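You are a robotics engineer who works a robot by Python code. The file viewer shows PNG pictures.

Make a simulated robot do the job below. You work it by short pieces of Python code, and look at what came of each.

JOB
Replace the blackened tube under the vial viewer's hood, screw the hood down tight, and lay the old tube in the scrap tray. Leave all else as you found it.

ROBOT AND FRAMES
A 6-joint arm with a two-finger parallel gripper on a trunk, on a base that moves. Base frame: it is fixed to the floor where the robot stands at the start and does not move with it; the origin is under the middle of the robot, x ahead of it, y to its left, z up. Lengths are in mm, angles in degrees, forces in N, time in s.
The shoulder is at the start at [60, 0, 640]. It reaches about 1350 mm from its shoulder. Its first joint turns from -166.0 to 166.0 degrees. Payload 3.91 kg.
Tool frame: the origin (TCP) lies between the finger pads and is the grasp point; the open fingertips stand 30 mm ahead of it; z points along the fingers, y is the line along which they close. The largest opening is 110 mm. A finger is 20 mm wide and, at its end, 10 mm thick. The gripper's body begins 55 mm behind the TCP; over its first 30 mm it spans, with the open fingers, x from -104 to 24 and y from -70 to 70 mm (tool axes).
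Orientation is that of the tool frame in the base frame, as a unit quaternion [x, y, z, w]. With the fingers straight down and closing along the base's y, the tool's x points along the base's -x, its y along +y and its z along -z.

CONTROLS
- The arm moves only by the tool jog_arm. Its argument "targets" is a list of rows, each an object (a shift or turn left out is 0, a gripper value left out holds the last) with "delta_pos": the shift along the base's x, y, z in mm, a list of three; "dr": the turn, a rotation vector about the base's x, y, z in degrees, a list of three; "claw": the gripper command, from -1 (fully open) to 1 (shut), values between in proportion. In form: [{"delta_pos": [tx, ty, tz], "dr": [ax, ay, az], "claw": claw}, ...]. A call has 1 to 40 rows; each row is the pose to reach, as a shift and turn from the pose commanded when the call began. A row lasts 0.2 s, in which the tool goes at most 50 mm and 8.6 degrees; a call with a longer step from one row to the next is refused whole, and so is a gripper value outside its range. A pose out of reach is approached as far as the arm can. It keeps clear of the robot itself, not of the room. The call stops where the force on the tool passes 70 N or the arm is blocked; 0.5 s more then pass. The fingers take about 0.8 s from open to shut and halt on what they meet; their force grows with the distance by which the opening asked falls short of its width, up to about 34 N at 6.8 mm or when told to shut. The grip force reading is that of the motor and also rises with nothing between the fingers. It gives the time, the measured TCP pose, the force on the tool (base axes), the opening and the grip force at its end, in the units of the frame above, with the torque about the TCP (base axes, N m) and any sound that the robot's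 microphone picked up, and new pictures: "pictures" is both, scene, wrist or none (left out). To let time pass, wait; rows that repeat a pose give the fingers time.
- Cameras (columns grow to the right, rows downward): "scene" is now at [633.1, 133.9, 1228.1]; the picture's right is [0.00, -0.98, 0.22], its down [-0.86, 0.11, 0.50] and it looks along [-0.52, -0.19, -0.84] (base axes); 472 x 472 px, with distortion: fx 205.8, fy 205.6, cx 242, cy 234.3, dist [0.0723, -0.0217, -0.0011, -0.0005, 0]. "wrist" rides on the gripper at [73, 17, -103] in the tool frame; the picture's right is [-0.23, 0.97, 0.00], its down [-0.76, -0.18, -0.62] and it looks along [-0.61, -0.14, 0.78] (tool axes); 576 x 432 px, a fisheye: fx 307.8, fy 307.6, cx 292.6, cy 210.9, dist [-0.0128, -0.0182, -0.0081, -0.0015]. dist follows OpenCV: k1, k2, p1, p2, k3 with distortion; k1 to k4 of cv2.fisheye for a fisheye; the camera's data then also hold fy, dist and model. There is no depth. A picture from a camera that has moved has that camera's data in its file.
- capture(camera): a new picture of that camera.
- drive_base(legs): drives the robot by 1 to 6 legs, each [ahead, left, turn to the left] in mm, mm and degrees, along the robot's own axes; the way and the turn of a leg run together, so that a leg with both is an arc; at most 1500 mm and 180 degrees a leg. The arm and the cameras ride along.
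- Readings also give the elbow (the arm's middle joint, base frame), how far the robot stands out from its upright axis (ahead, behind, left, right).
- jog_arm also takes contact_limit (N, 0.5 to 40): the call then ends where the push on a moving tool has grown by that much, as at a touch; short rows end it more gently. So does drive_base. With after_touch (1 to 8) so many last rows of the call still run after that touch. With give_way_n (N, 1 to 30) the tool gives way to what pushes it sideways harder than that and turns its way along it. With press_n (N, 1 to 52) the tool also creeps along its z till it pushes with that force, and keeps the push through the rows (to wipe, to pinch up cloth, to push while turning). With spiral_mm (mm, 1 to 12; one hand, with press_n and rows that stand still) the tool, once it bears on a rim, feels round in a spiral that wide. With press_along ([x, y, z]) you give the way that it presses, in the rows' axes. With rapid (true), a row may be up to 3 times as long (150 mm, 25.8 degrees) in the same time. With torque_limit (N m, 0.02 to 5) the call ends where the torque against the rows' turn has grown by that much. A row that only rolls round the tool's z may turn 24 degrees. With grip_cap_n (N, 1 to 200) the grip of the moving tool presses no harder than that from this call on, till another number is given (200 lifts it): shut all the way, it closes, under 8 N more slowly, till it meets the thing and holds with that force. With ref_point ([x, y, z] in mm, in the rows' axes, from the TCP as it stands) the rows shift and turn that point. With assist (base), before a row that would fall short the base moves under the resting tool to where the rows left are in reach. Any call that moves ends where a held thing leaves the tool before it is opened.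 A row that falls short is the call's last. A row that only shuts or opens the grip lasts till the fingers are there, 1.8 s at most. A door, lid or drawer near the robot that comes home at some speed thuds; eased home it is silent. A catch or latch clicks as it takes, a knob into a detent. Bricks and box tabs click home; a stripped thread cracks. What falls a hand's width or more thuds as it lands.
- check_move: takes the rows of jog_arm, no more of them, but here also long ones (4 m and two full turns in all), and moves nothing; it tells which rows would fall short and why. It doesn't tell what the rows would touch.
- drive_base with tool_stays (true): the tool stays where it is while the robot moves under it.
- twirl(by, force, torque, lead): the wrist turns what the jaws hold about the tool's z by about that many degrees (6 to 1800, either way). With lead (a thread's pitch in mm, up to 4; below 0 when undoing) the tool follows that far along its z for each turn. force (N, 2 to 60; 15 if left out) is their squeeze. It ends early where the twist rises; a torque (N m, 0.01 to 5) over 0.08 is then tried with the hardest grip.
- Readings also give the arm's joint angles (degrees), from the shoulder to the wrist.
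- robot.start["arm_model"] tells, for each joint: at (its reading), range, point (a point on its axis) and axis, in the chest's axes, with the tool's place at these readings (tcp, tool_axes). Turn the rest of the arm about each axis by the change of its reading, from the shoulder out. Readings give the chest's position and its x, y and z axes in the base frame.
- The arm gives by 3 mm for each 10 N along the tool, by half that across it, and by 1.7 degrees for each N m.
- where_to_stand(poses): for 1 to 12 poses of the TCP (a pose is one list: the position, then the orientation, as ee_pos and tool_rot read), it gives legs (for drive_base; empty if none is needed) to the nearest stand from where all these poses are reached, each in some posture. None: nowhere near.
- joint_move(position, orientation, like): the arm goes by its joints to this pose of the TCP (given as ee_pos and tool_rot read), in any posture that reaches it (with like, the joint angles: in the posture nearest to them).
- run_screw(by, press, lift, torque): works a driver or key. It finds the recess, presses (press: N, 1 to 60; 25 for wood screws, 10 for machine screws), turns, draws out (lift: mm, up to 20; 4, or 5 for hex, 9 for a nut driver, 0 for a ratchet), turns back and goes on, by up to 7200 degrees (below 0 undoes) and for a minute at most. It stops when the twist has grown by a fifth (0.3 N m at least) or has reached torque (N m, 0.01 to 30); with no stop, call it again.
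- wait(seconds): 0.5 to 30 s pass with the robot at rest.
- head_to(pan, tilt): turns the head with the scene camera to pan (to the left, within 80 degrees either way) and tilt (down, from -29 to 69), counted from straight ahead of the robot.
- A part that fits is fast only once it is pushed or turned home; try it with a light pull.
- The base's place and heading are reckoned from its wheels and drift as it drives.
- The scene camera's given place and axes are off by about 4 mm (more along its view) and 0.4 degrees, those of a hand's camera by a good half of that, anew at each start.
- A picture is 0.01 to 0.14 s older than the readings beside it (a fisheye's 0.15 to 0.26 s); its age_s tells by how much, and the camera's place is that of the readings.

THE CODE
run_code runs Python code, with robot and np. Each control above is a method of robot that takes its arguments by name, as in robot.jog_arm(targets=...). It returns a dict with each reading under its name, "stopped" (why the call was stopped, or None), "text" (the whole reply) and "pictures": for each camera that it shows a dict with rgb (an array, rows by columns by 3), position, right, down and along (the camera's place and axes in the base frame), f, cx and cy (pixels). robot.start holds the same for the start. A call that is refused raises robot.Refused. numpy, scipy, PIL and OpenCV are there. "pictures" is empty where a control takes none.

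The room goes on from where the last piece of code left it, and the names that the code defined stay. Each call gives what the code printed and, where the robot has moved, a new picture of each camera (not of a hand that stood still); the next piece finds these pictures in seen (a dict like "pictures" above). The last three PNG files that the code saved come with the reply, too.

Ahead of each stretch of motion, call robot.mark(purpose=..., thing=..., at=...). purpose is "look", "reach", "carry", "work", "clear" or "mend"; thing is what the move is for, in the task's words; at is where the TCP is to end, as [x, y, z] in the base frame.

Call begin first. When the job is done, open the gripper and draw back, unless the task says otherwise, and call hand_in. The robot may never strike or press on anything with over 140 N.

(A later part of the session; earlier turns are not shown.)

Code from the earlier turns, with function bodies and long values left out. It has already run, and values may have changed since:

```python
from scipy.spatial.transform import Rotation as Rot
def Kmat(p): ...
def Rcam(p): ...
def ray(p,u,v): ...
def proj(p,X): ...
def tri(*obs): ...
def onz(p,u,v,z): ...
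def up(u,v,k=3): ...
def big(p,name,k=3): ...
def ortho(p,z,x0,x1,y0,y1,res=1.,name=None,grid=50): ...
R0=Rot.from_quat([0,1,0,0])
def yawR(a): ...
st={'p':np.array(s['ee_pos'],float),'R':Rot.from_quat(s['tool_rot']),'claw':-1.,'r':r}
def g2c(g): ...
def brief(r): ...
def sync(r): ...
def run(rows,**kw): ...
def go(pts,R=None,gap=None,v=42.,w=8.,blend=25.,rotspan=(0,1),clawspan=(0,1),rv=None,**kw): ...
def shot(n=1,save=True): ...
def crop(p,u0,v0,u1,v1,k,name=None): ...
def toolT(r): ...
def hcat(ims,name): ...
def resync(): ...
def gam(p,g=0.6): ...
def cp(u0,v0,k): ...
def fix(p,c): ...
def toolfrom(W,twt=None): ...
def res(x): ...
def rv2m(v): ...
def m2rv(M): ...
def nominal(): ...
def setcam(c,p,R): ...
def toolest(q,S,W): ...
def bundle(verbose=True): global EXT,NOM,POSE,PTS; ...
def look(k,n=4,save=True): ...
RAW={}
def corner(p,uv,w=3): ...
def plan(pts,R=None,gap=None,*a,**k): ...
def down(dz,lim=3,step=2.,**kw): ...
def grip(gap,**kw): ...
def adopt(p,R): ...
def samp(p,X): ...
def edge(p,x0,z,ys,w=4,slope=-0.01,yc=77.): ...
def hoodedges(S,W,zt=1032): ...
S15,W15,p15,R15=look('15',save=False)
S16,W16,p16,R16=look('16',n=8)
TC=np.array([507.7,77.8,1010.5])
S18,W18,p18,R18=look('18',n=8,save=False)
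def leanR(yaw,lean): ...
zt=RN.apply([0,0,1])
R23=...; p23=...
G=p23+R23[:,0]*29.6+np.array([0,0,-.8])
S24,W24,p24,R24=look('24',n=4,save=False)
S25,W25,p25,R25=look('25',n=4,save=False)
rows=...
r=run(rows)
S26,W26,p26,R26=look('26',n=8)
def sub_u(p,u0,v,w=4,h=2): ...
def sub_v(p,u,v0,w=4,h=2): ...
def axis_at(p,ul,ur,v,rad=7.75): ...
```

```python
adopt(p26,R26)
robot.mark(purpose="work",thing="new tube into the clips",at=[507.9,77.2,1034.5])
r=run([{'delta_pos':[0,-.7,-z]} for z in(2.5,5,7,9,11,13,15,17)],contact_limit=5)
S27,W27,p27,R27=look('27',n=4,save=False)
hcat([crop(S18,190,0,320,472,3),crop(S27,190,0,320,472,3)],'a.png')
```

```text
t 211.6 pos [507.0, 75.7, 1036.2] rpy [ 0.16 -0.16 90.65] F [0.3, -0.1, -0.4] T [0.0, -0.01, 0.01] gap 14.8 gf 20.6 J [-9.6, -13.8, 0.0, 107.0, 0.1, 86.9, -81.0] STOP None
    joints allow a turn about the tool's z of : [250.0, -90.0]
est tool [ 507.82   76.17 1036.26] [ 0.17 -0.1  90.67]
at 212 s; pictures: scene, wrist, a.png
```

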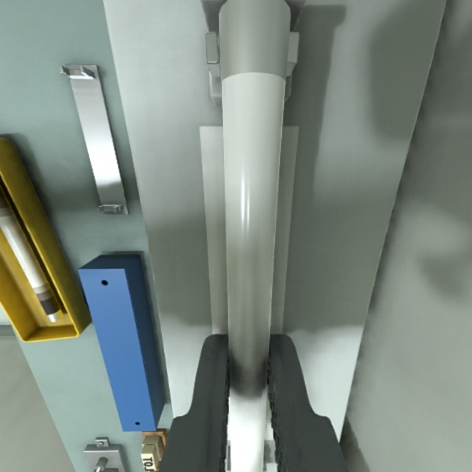

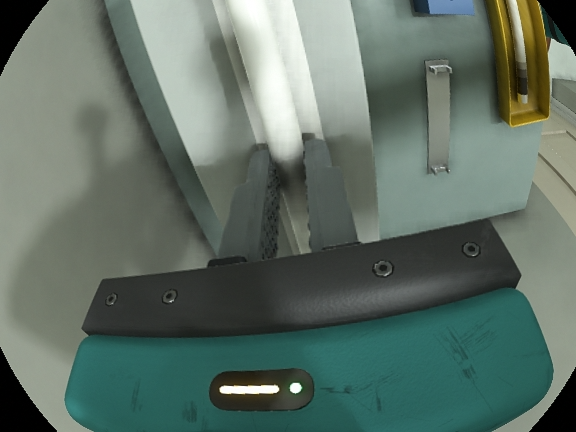

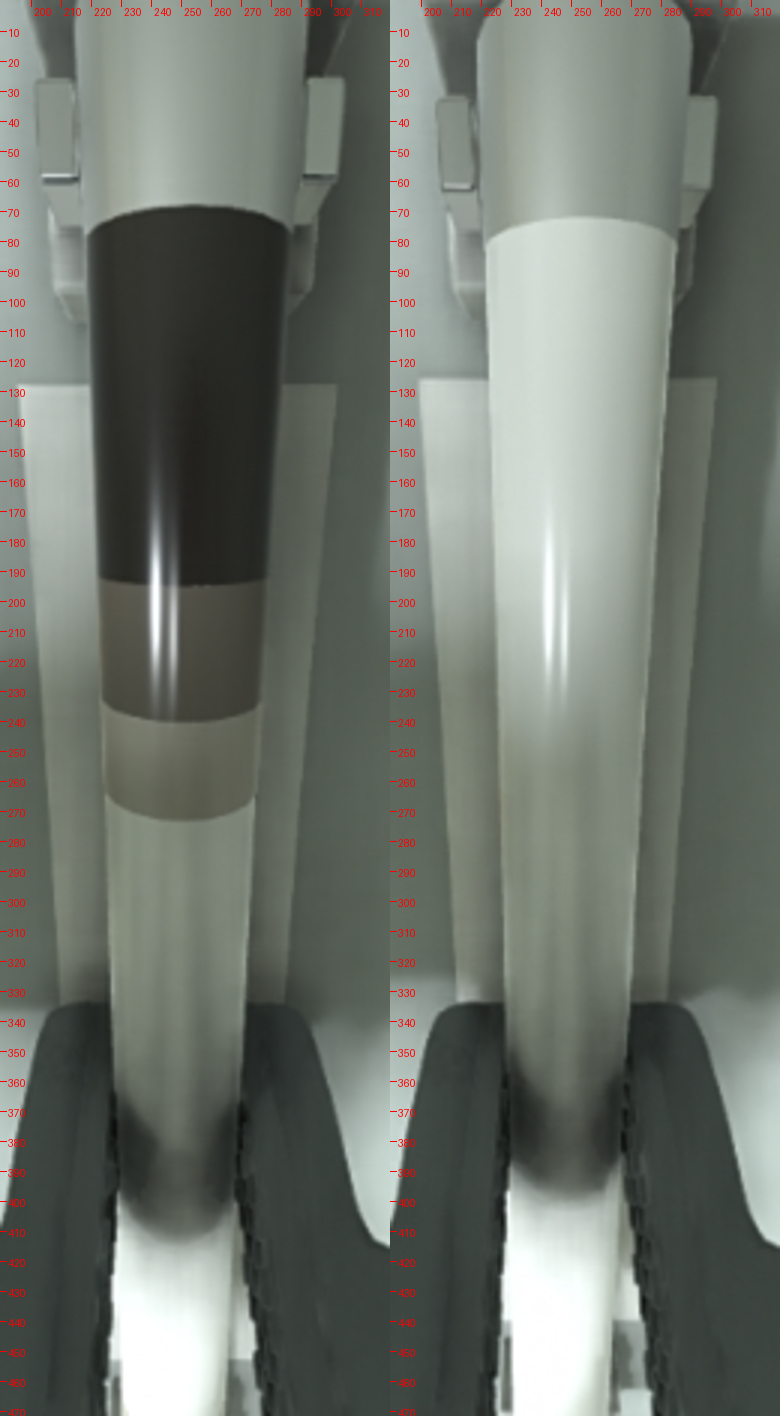

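```python
r=run([{'delta_pos':[0,0,-z]} for z in(1.5,3,4.5,6,7.5,9)],contact_limit=18);print(r['text'])
S28,W28,p28,R28=look('28',n=4,save=False)
hcat([crop(S18,190,0,320,472,3),crop(S27,190,0,320,472,3),crop(S28,190,0,320,472,3)],'a.png')
print('new',axis_at(S28,222,283,100),axis_at(S28,225,278,180),axis_at(S28,231,264,455))
```

```text
t 213.5 pos [507.9, 77.1, 1034.9] rpy [ 0.16 -0.16 90.65] F [-0.7, 0.0, 0.9] T [0.03, -0.01, 0.01] gap 14.8 gf 20.5 J [-9.7, -13.8, 0.0, 107.1, 0.1, 86.6, -80.9] STOP stopped in row 6: the force on the tool changed by as much as was asked; the commanded pose now lies on the row's line, as far along as the tool got
    joints allow a turn about the tool's z of : [250.0, -90.0]
    heard : snap
    stopped in row 6 : the force on the tool changed by as much as was asked; the commanded pose now lies on the row's line, as far along as the tool got
time: 213.5
ee_pos: [507.9, 77.1, 1034.9]
tool_rot: [0.711, -0.703, -0.002, 0.0]
wrist_force: [-0.7, 0.0, 0.9]
wrist_torque: [0.03, -0.01, 0.01]
finger_gap: 14.8
grasp_force: 20.5
joint angles: [-9.7, -13.8, 0.0, 107.1, 0.1, 86.6, -80.9]
elbow: [-35.8, -17.0, 1226.3]
joints allow a turn about the tool's z of: [250.0, -90.0]
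robot x, y, heading: [-5.0, 0.6, 0.0]
stands out: [564.0, 305.0, 305.0, 305.0]
chest position: [61.0, 0.5, 640.3]
chest axes: [[1.0, -0.0001, -0.0017], [0.0001, 1.0, -0.0002], [0.0017, 0.0002, 1.0]]
head pan, tilt: [0.0, 20.1]
heard: snap
stopped in row 6: the force on the tool changed by as much as was asked; the commanded pose now lies on the row's line, as far along as the tool got
est tool [ 508.31   77.14 1034.97] [ 0.09 -0.11 90.6 ]
new [ 506.74  169.66 1011.59] [ 506.96  150.37 1011.53] [ 508.04   23.04 1012.09]
at 214 s; pictures: scene, wrist, a.png
```

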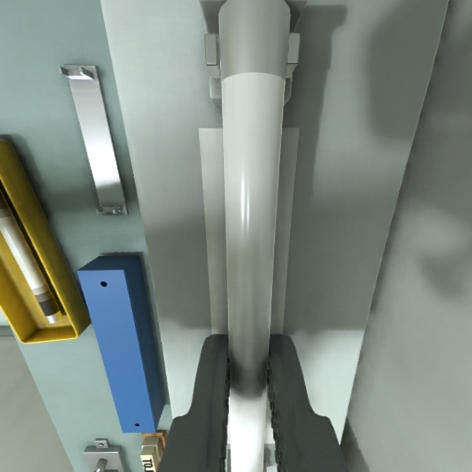

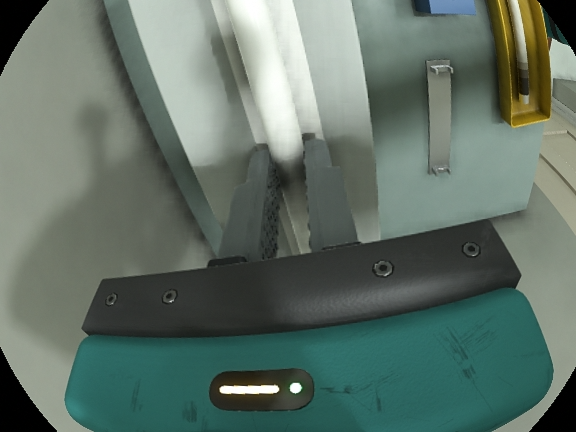

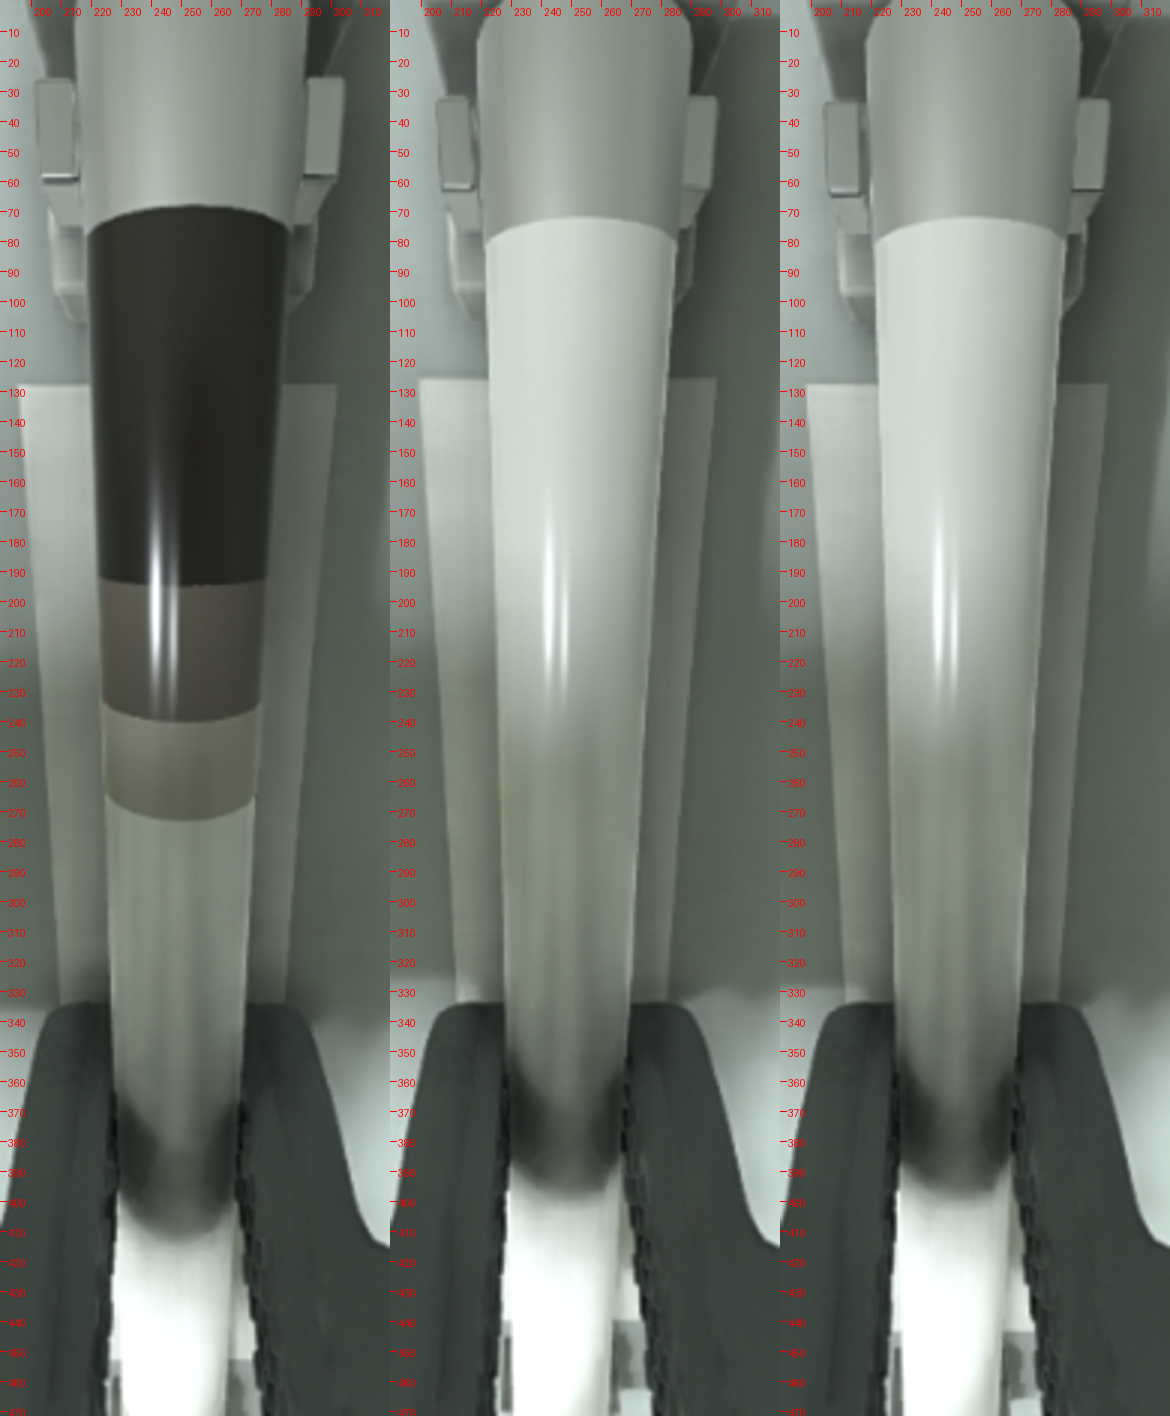

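```python
robot.mark(purpose="work",thing="new tube, light pull to check",at=[507.9,77.2,1036.5])
r=run([{'delta_pos':[0,0,1.7]}]*3)
```

```text
t 214.2 pos [507.9, 77.1, 1034.9] rpy [ 0.16 -0.16 90.65] F [-0.7, 1.6, -2.7] T [0.04, -0.02, -0.07] gap 14.8 gf 19.8 J [-9.7, -13.8, 0.0, 107.2, 0.1, 86.7, -80.9] STOP None
    mean force : [-0.78, 2.82, -2.03]
    joints allow a turn about the tool's z of : [250.0, -90.0]
at 214 s; pictures: scene, wrist
```

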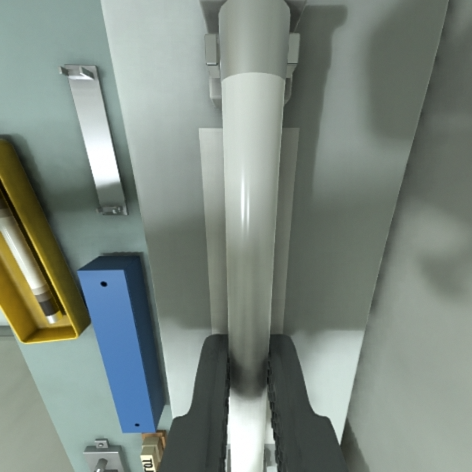

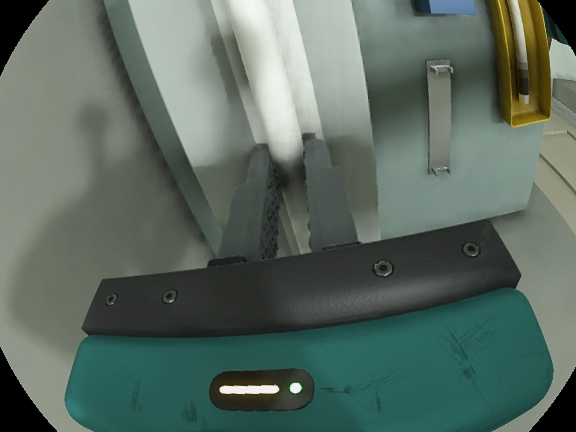

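```python
adopt(p28+[0,0,1.5],R28)
robot.mark(purpose="clear",thing="new tube",at=[507,76.5,1095])
r=grip(30)
r=go([[507,76.5,1095]],gap=50,v=32,clawspan=(.4,1))
S29,W29,p29,R29=look('29',n=6,save=False)
hcat([crop(S16,210,0,290,472,3),crop(S29,210,0,290,472,3),crop(S16,215,325,285,425,7),crop(S29,215,325,285,425,7)],'a.png')
hcat([crop(S16,215,60,285,150,7),crop(S29,215,60,285,150,7),crop(W16,285,175,345,255,7),crop(W29,285,175,345,255,7)],'b.png')
```

```text
t 214.9 pos [507.6, 77.5, 1035.0] rpy [ 0.16 -0.16 90.65] F [-0.2, 0.6, 0.0] T [-0.03, 0.02, 0.0] gap 29.9 gf 0.0 J [-9.7, -13.8, 0.0, 107.0, 0.1, 86.9, -80.9] STOP None
    mean force : [-0.35, 0.82, -0.94]
    joints allow a turn about the tool's z of : [250.0, -90.0]
t 216.1 pos [505.7, 75.8, 1095.3] rpy [ 0.16 -0.16 90.65] F [0.4, 0.2, -0.1] T [-0.01, -0.01, 0.02] gap 50.3 gf 0.0 J [-9.6, -13.4, 0.0, 100.6, 0.1, 93.0, -81.0] STOP None
    joints allow a turn about the tool's z of : [250.0, -90.0]
est tool [ 506.13   76.46 1094.72] [ 0.23 -0.1  90.63]
at 216 s; pictures: scene, wrist, a.png, b.png
```

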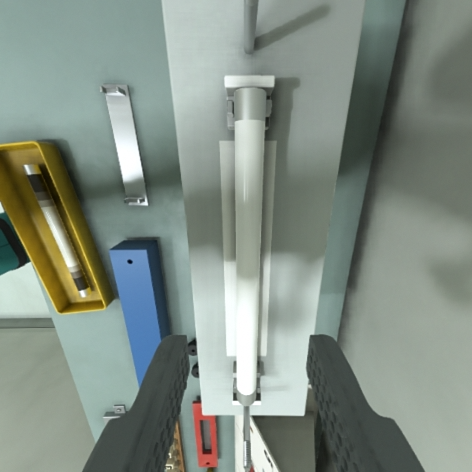

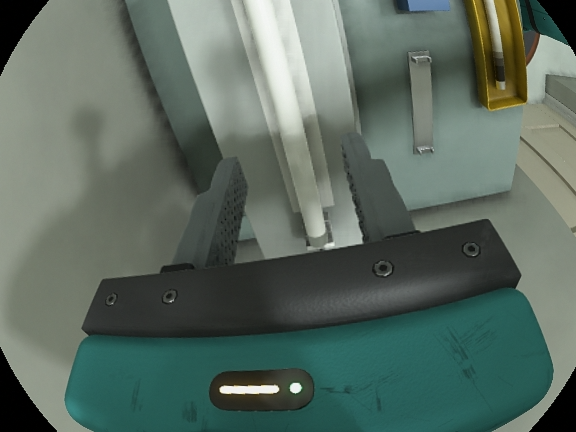

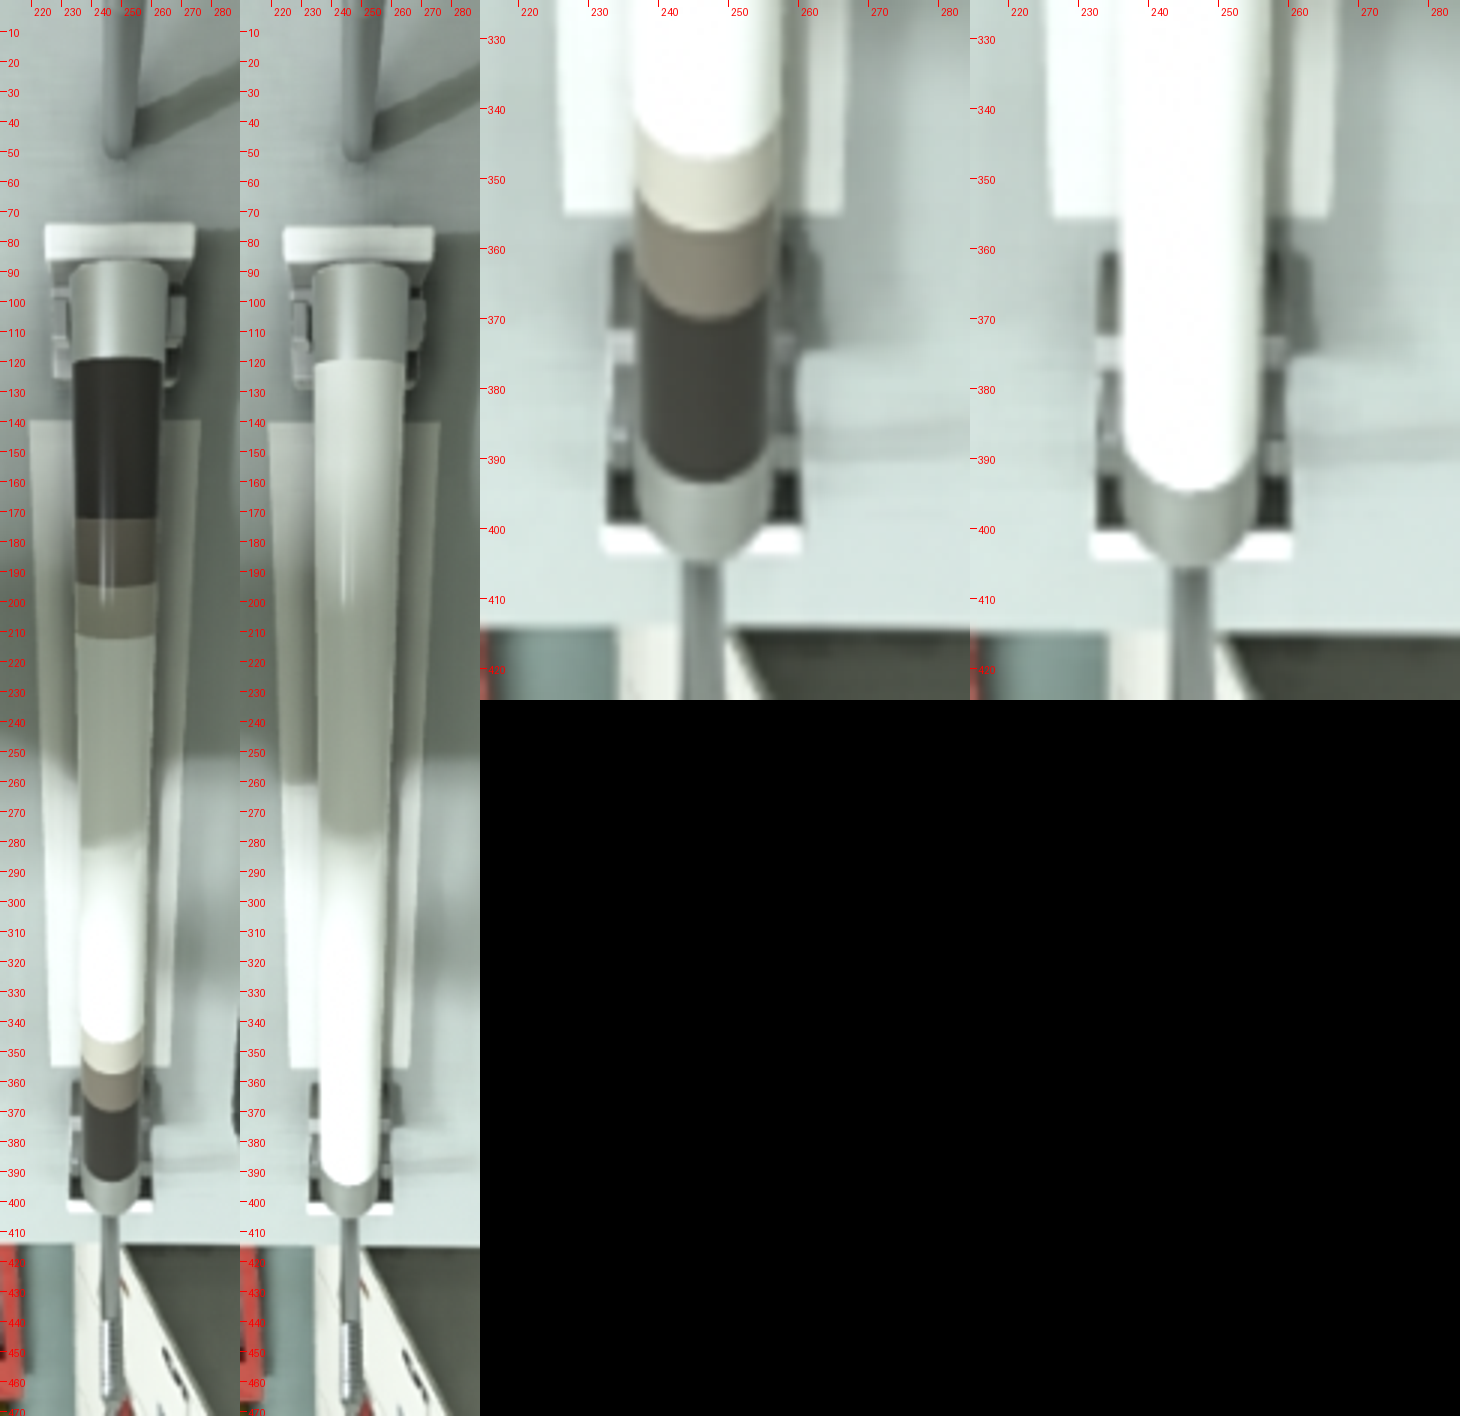

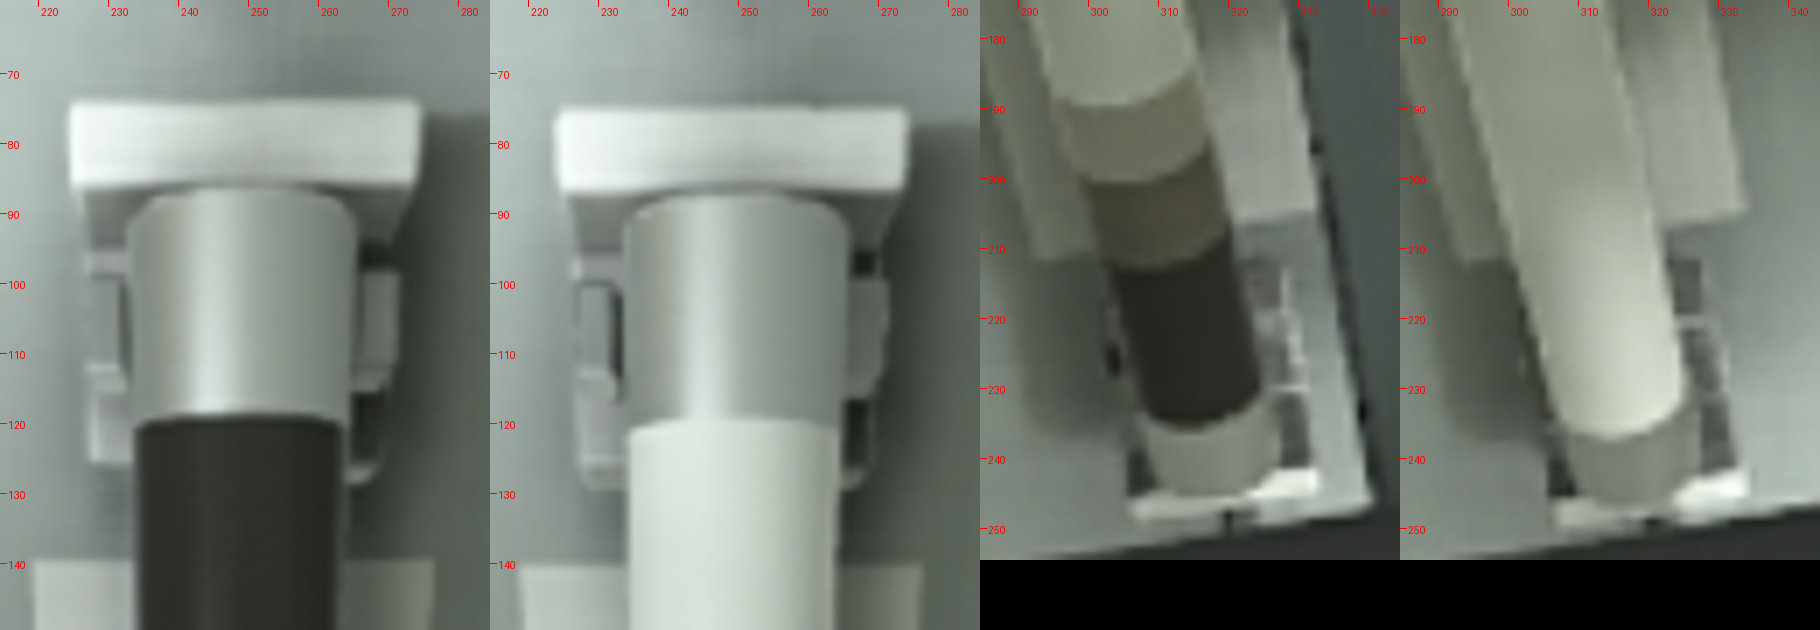

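```python
o,d=ray(S29,246.5,468);print('stud top',o+d*(-58.1-2-o[1])/d[1])
print('holes',onz(S29,129,261,841),onz(S26,112,276,841),onz(S26,142,412,841))
adopt(p29,R29);Gh=np.array([332.9,-130.3,848.8])
robot.mark(purpose="reach",thing="hood",at=Gh.tolist())
rows=plan([[Gh[0],Gh[1],1085],Gh],R=yawR(90.67),gap=78,blend=[100],clawspan=(0,.5),v=44)
r=run(rows)
S30,W30,p30,R30=look('30',n=4,save=False)
for S,W in((S15,W15),(S30,W30)):
    print(edge(W,305,841,np.arange(-195,-150,5),yc=-130),edge(W,360,841,np.arange(-195,-150,5),yc=-130),edge(S,305,841,np.arange(-100,-35,5),yc=-130),edge(S,360,841,np.arange(-100,-35,5),yc=-130))
robot.mark(purpose="look",thing="hood's left hole",at=Gh.tolist())
r=robot.head_to(pan=0,tilt=-15);st['r']=r;brief(r)
S31,W31=shot(4)
print(R30.T@(S31['position']-p30))
```

```text
stud top [ 507.98  -60.1  1040.95]
holes [329.43   4.97 841.  ] [331.17   5.65 841.  ] [ 335.54 -263.92  841.  ]
t 219.1 pos [332.1, -130.0, 849.4] rpy [-0.33 -0.16 90.65] F [0.5, 0.0, -0.3] T [-0.01, 0.0, 0.0] gap 78.9 gf 0.0 J [25.9, -27.3, 0.0, 136.3, 0.3, 70.8, -116.7] STOP None
    joints allow a turn about the tool's z of : [280.0, -50.0]
est tool [ 332.85 -130.52  848.88] [-0.29 -0.18 90.72]
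[305.44   0.34   0.2    9.  ] [360.34   0.25   0.05   9.  ] [304.35   0.97   0.19  13.  ] [359.54   0.94   0.14  13.  ]
[304.93   0.15   0.22   9.  ] [359.45   0.31   0.03   9.  ] [303.33   0.91   0.11  13.  ] [358.92   0.85   0.12  13.  ]
t 220.5 pos [331.8, -129.9, 849.8] rpy [-0.33 -0.16 90.65] F [-0.6, 0.2, 0.0] T [0.0, -0.04, 0.0] gap 78.9 gf 0.0 J [25.9, -27.4, 0.0, 136.3, 0.4, 70.9, -116.8] STOP None
[-132.49    0.14  -48.11]
at 221 s; pictures: scene, wrist, scene.png, wrist.png
```

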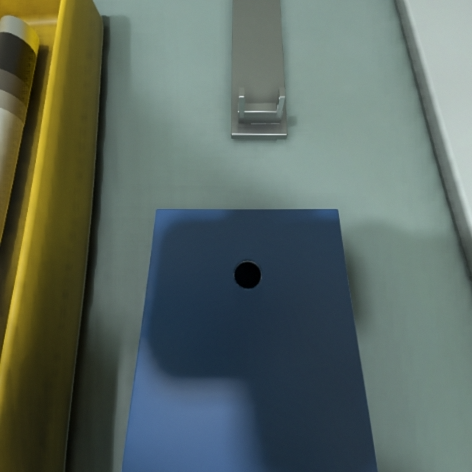

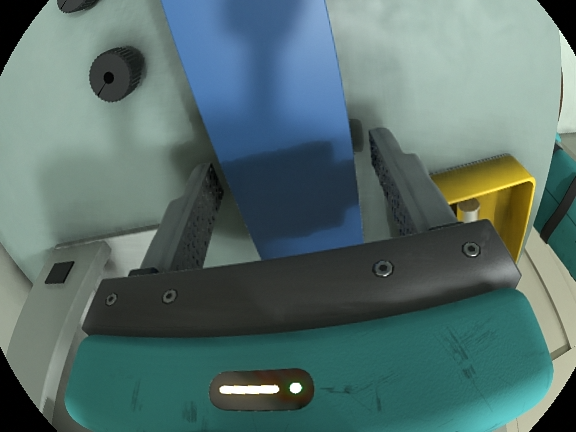

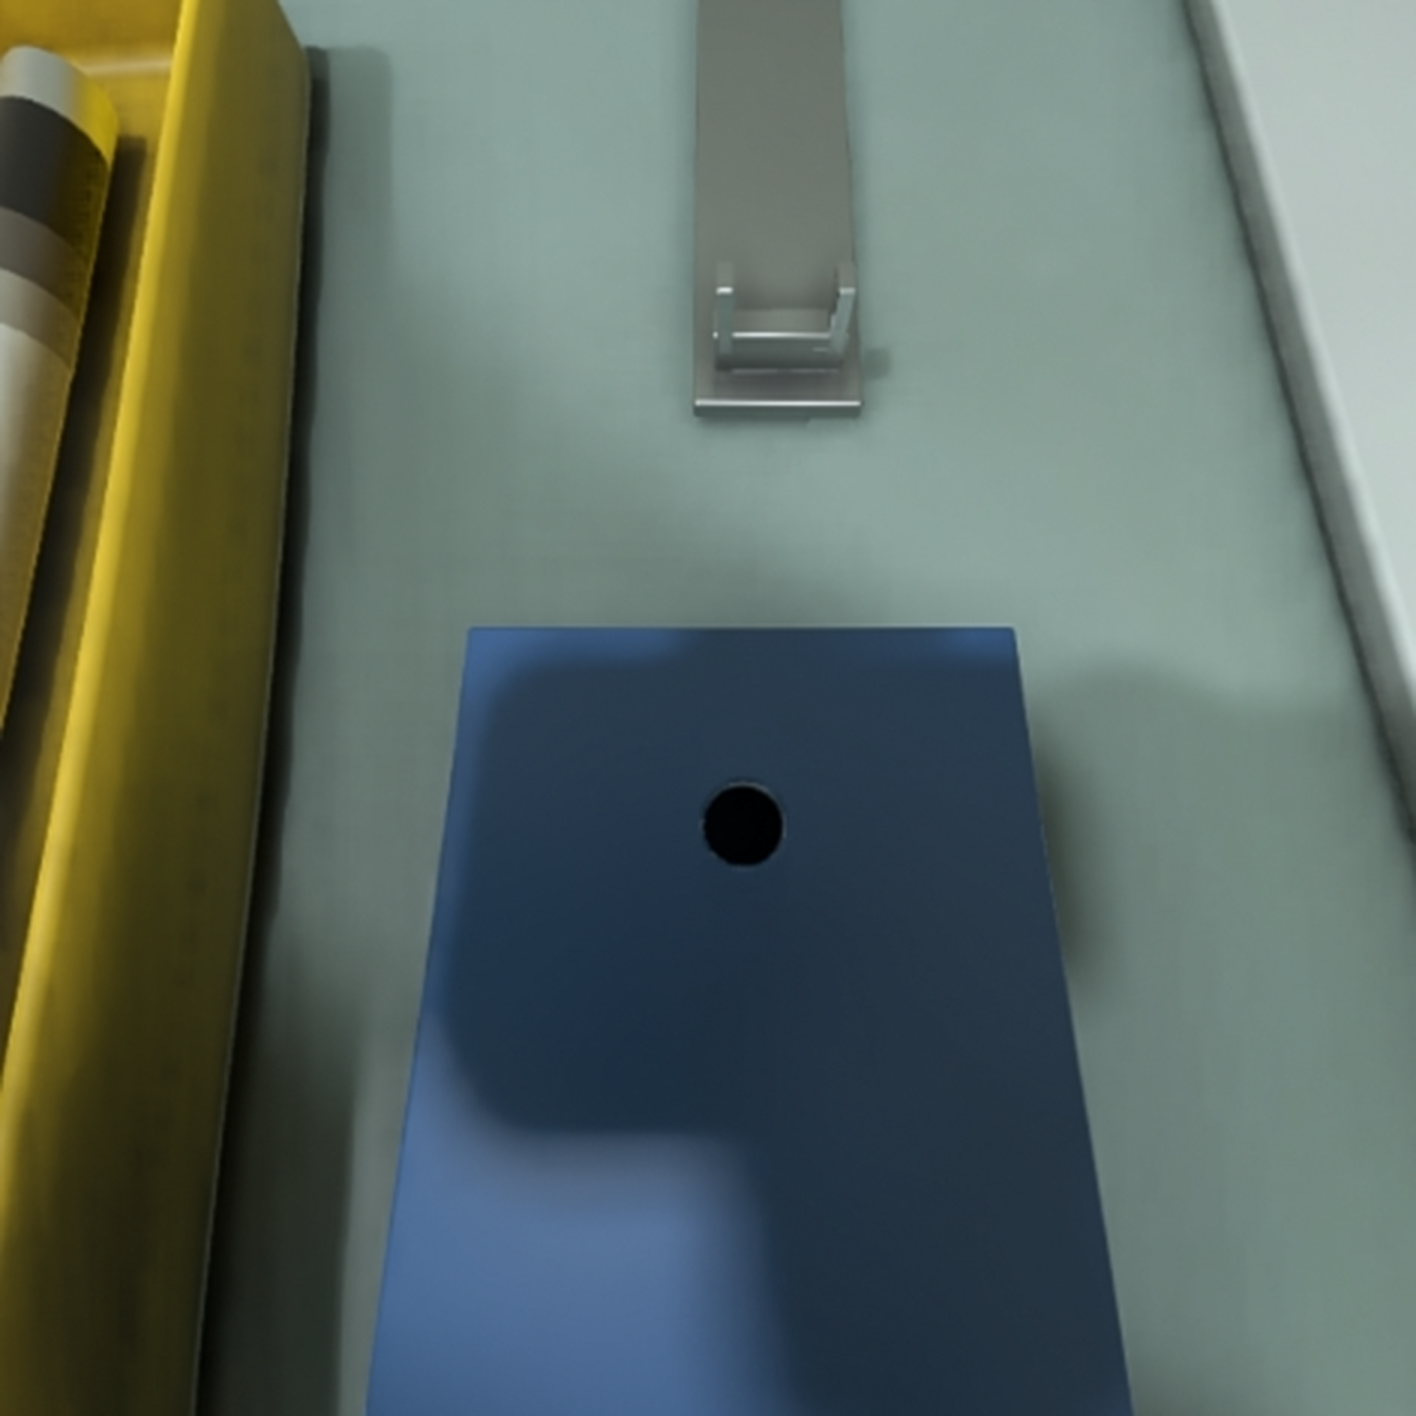

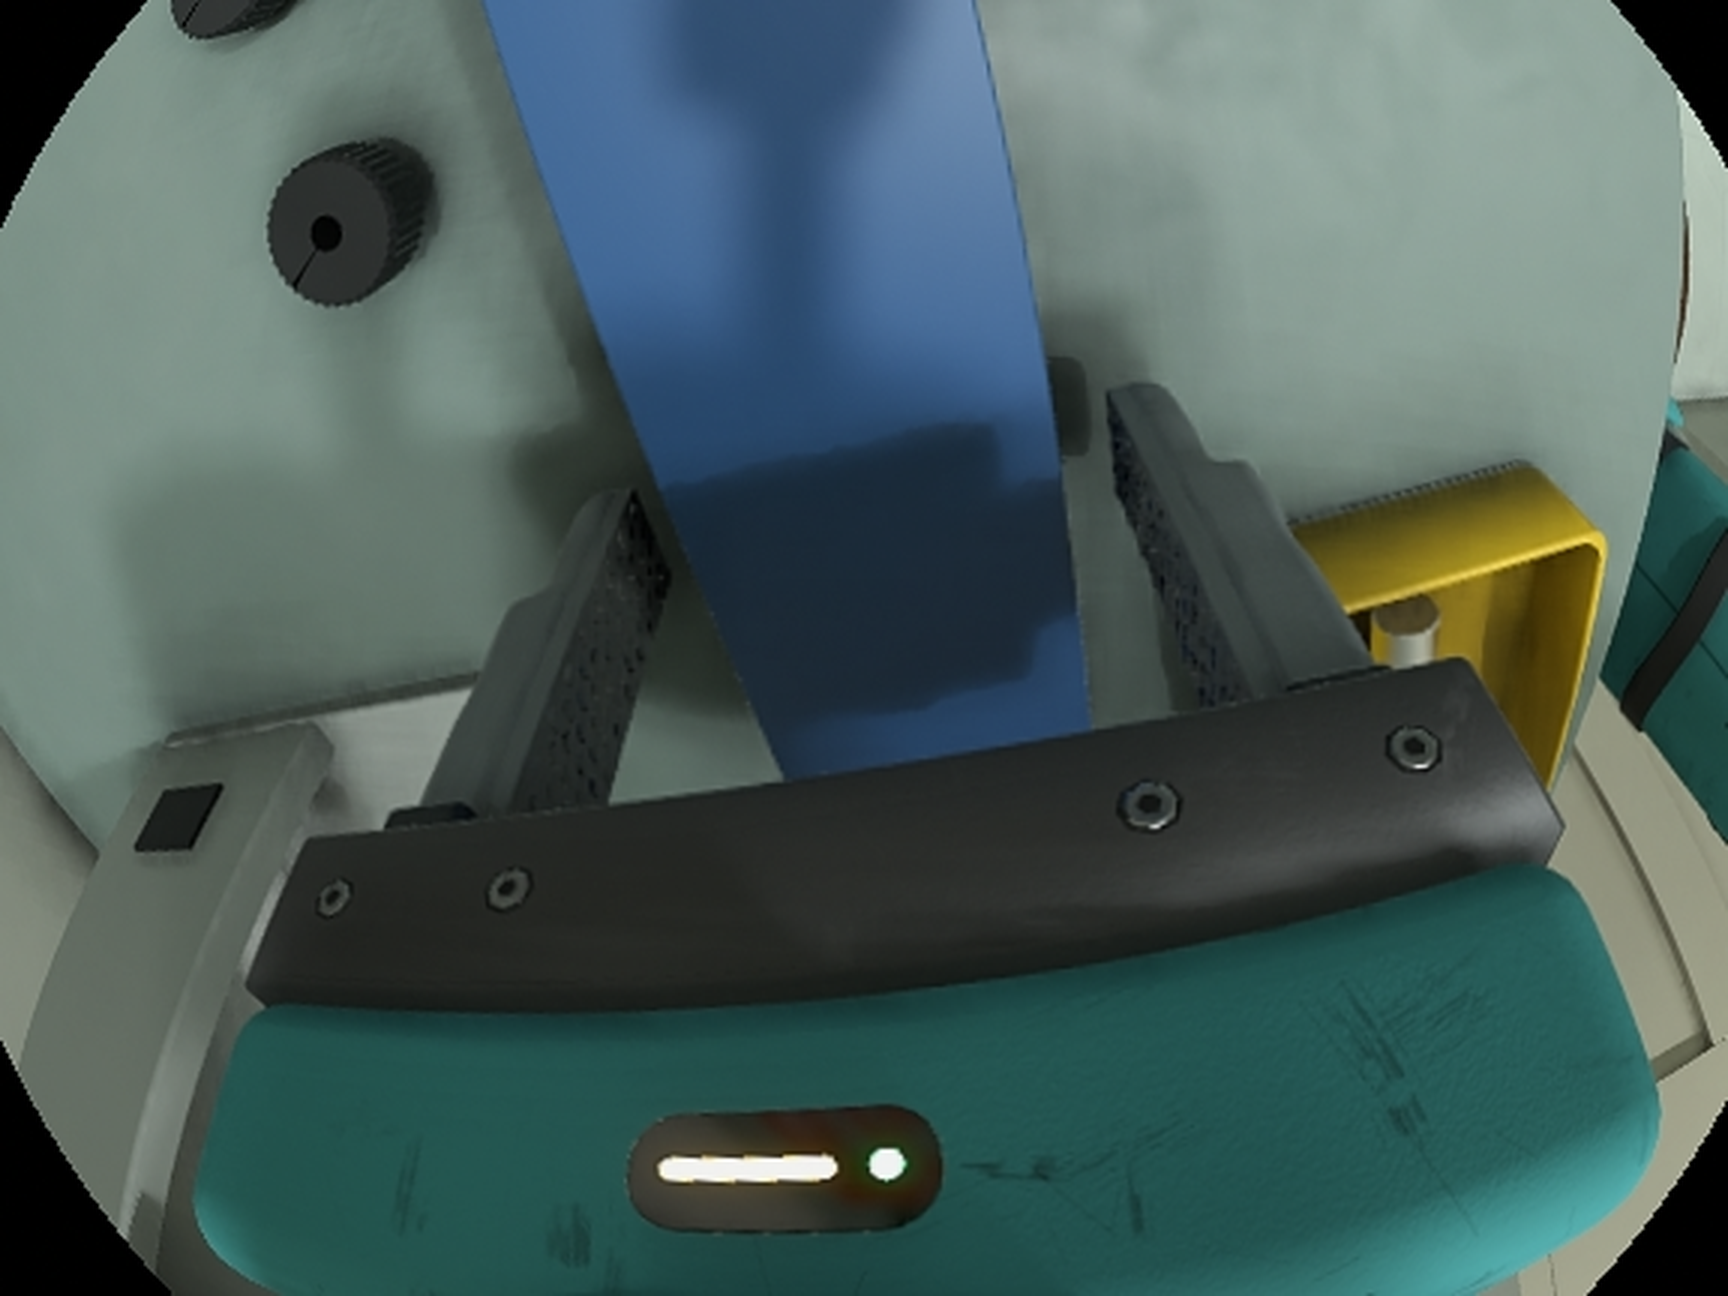

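```python
cSv=np.r_[NOM['S'][1].T@(EXT['S'][0]-NOM['S'][0]),m2rv(NOM['S'][1].T@EXT['S'][1])]
def look2(k,n=6,save=False):
    S,W=shot(n,save);q=st['r'];p,R=toolest(q,None,W);RAW[k]=(q,S,W)
    print('est tool',p,(Rot.from_matrix(R)*R0.inv()).as_euler('xyz',degrees=True))
    return fix(S,cSv),setcam(W,p+R@EXT['W'][0],R@EXT['W'][1]),p,R
def rpyR(a,b,c): return Rot.from_euler('xyz',[a,b,c],degrees=True)*R0
robot.mark(purpose="reach",thing="hood",at=Gh.tolist())
r=grip(0,grip_cap_n=28)
S32,W32,p32,R32=look2('32');print('hole',onz(S32,247.3,274.5,841))
adopt((p32+p30)/2,R32)
robot.mark(purpose="carry",thing="hood",at=[507.7,77.2,1040])
rows=plan([[p32[0],p32[1],1125],[507.7,77.2,1130],[507.7,77.2,1056]],R=rpyR(0,-.15,90.6),blend=[90,28],rotspan=(.2,.8),v=40)
print(np.array([q['delta_pos'] for q in rows]).round()+p32.round())
r=run(rows)
S33,W33,p33,R33=look2('33',8,True)
```

```text
t 221.5 pos [332.8, -130.4, 849.3] rpy [-0.24 -0.24 90.65] F [0.7, 0.8, 0.1] T [-0.2, 0.0, 0.06] gap 56.0 gf 27.1 J [25.9, -27.4, 0.0, 136.2, 0.3, 71.0, -116.7] STOP None
    mean force : [0.33, 0.06, -0.2]
    joints allow a turn about the tool's z of : [280.0, -50.0]
est tool [ 333.31 -129.74  849.54] [-0.2  -0.22 90.74]
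hole [329.55   6.39 841.  ]
[[ 333. -130.  860.]
 [ 333. -130.  889.]
 [ 333. -130.  928.]
 [ 333. -130.  967.]
 [ 333. -130. 1006.]
 [ 333. -129. 1045.]
 [ 339. -123. 1083.]
 [ 354. -104. 1112.]
 [ 378.  -77. 1126.]
 [ 403.  -47. 1128.]
 [ 428.  -17. 1129.]
 [ 453.   12. 1129.]
 [ 478.   42. 1130.]
 [ 502.   71. 1125.]
 [ 508.   77. 1088.]
 [ 508.   77. 1065.]
 [ 508.   77. 1057.]]
t 225.4 pos [508.9, 76.4, 1057.5] rpy [-0.24  0.08 90.65] F [-0.1, -0.1, -1.3] T [0.0, -0.02, -0.01] gap 56.0 gf 27.6 J [-9.7, -13.8, 0.0, 104.8, -0.1, 88.7, -80.9] STOP None
    joints allow a turn about the tool's z of : [250.0, -90.0]
est tool [ 509.1    76.33 1057.04] [-0.21  0.09 90.7 ]
at 225 s; pictures: scene, wrist, scene.png, wrist.png
```

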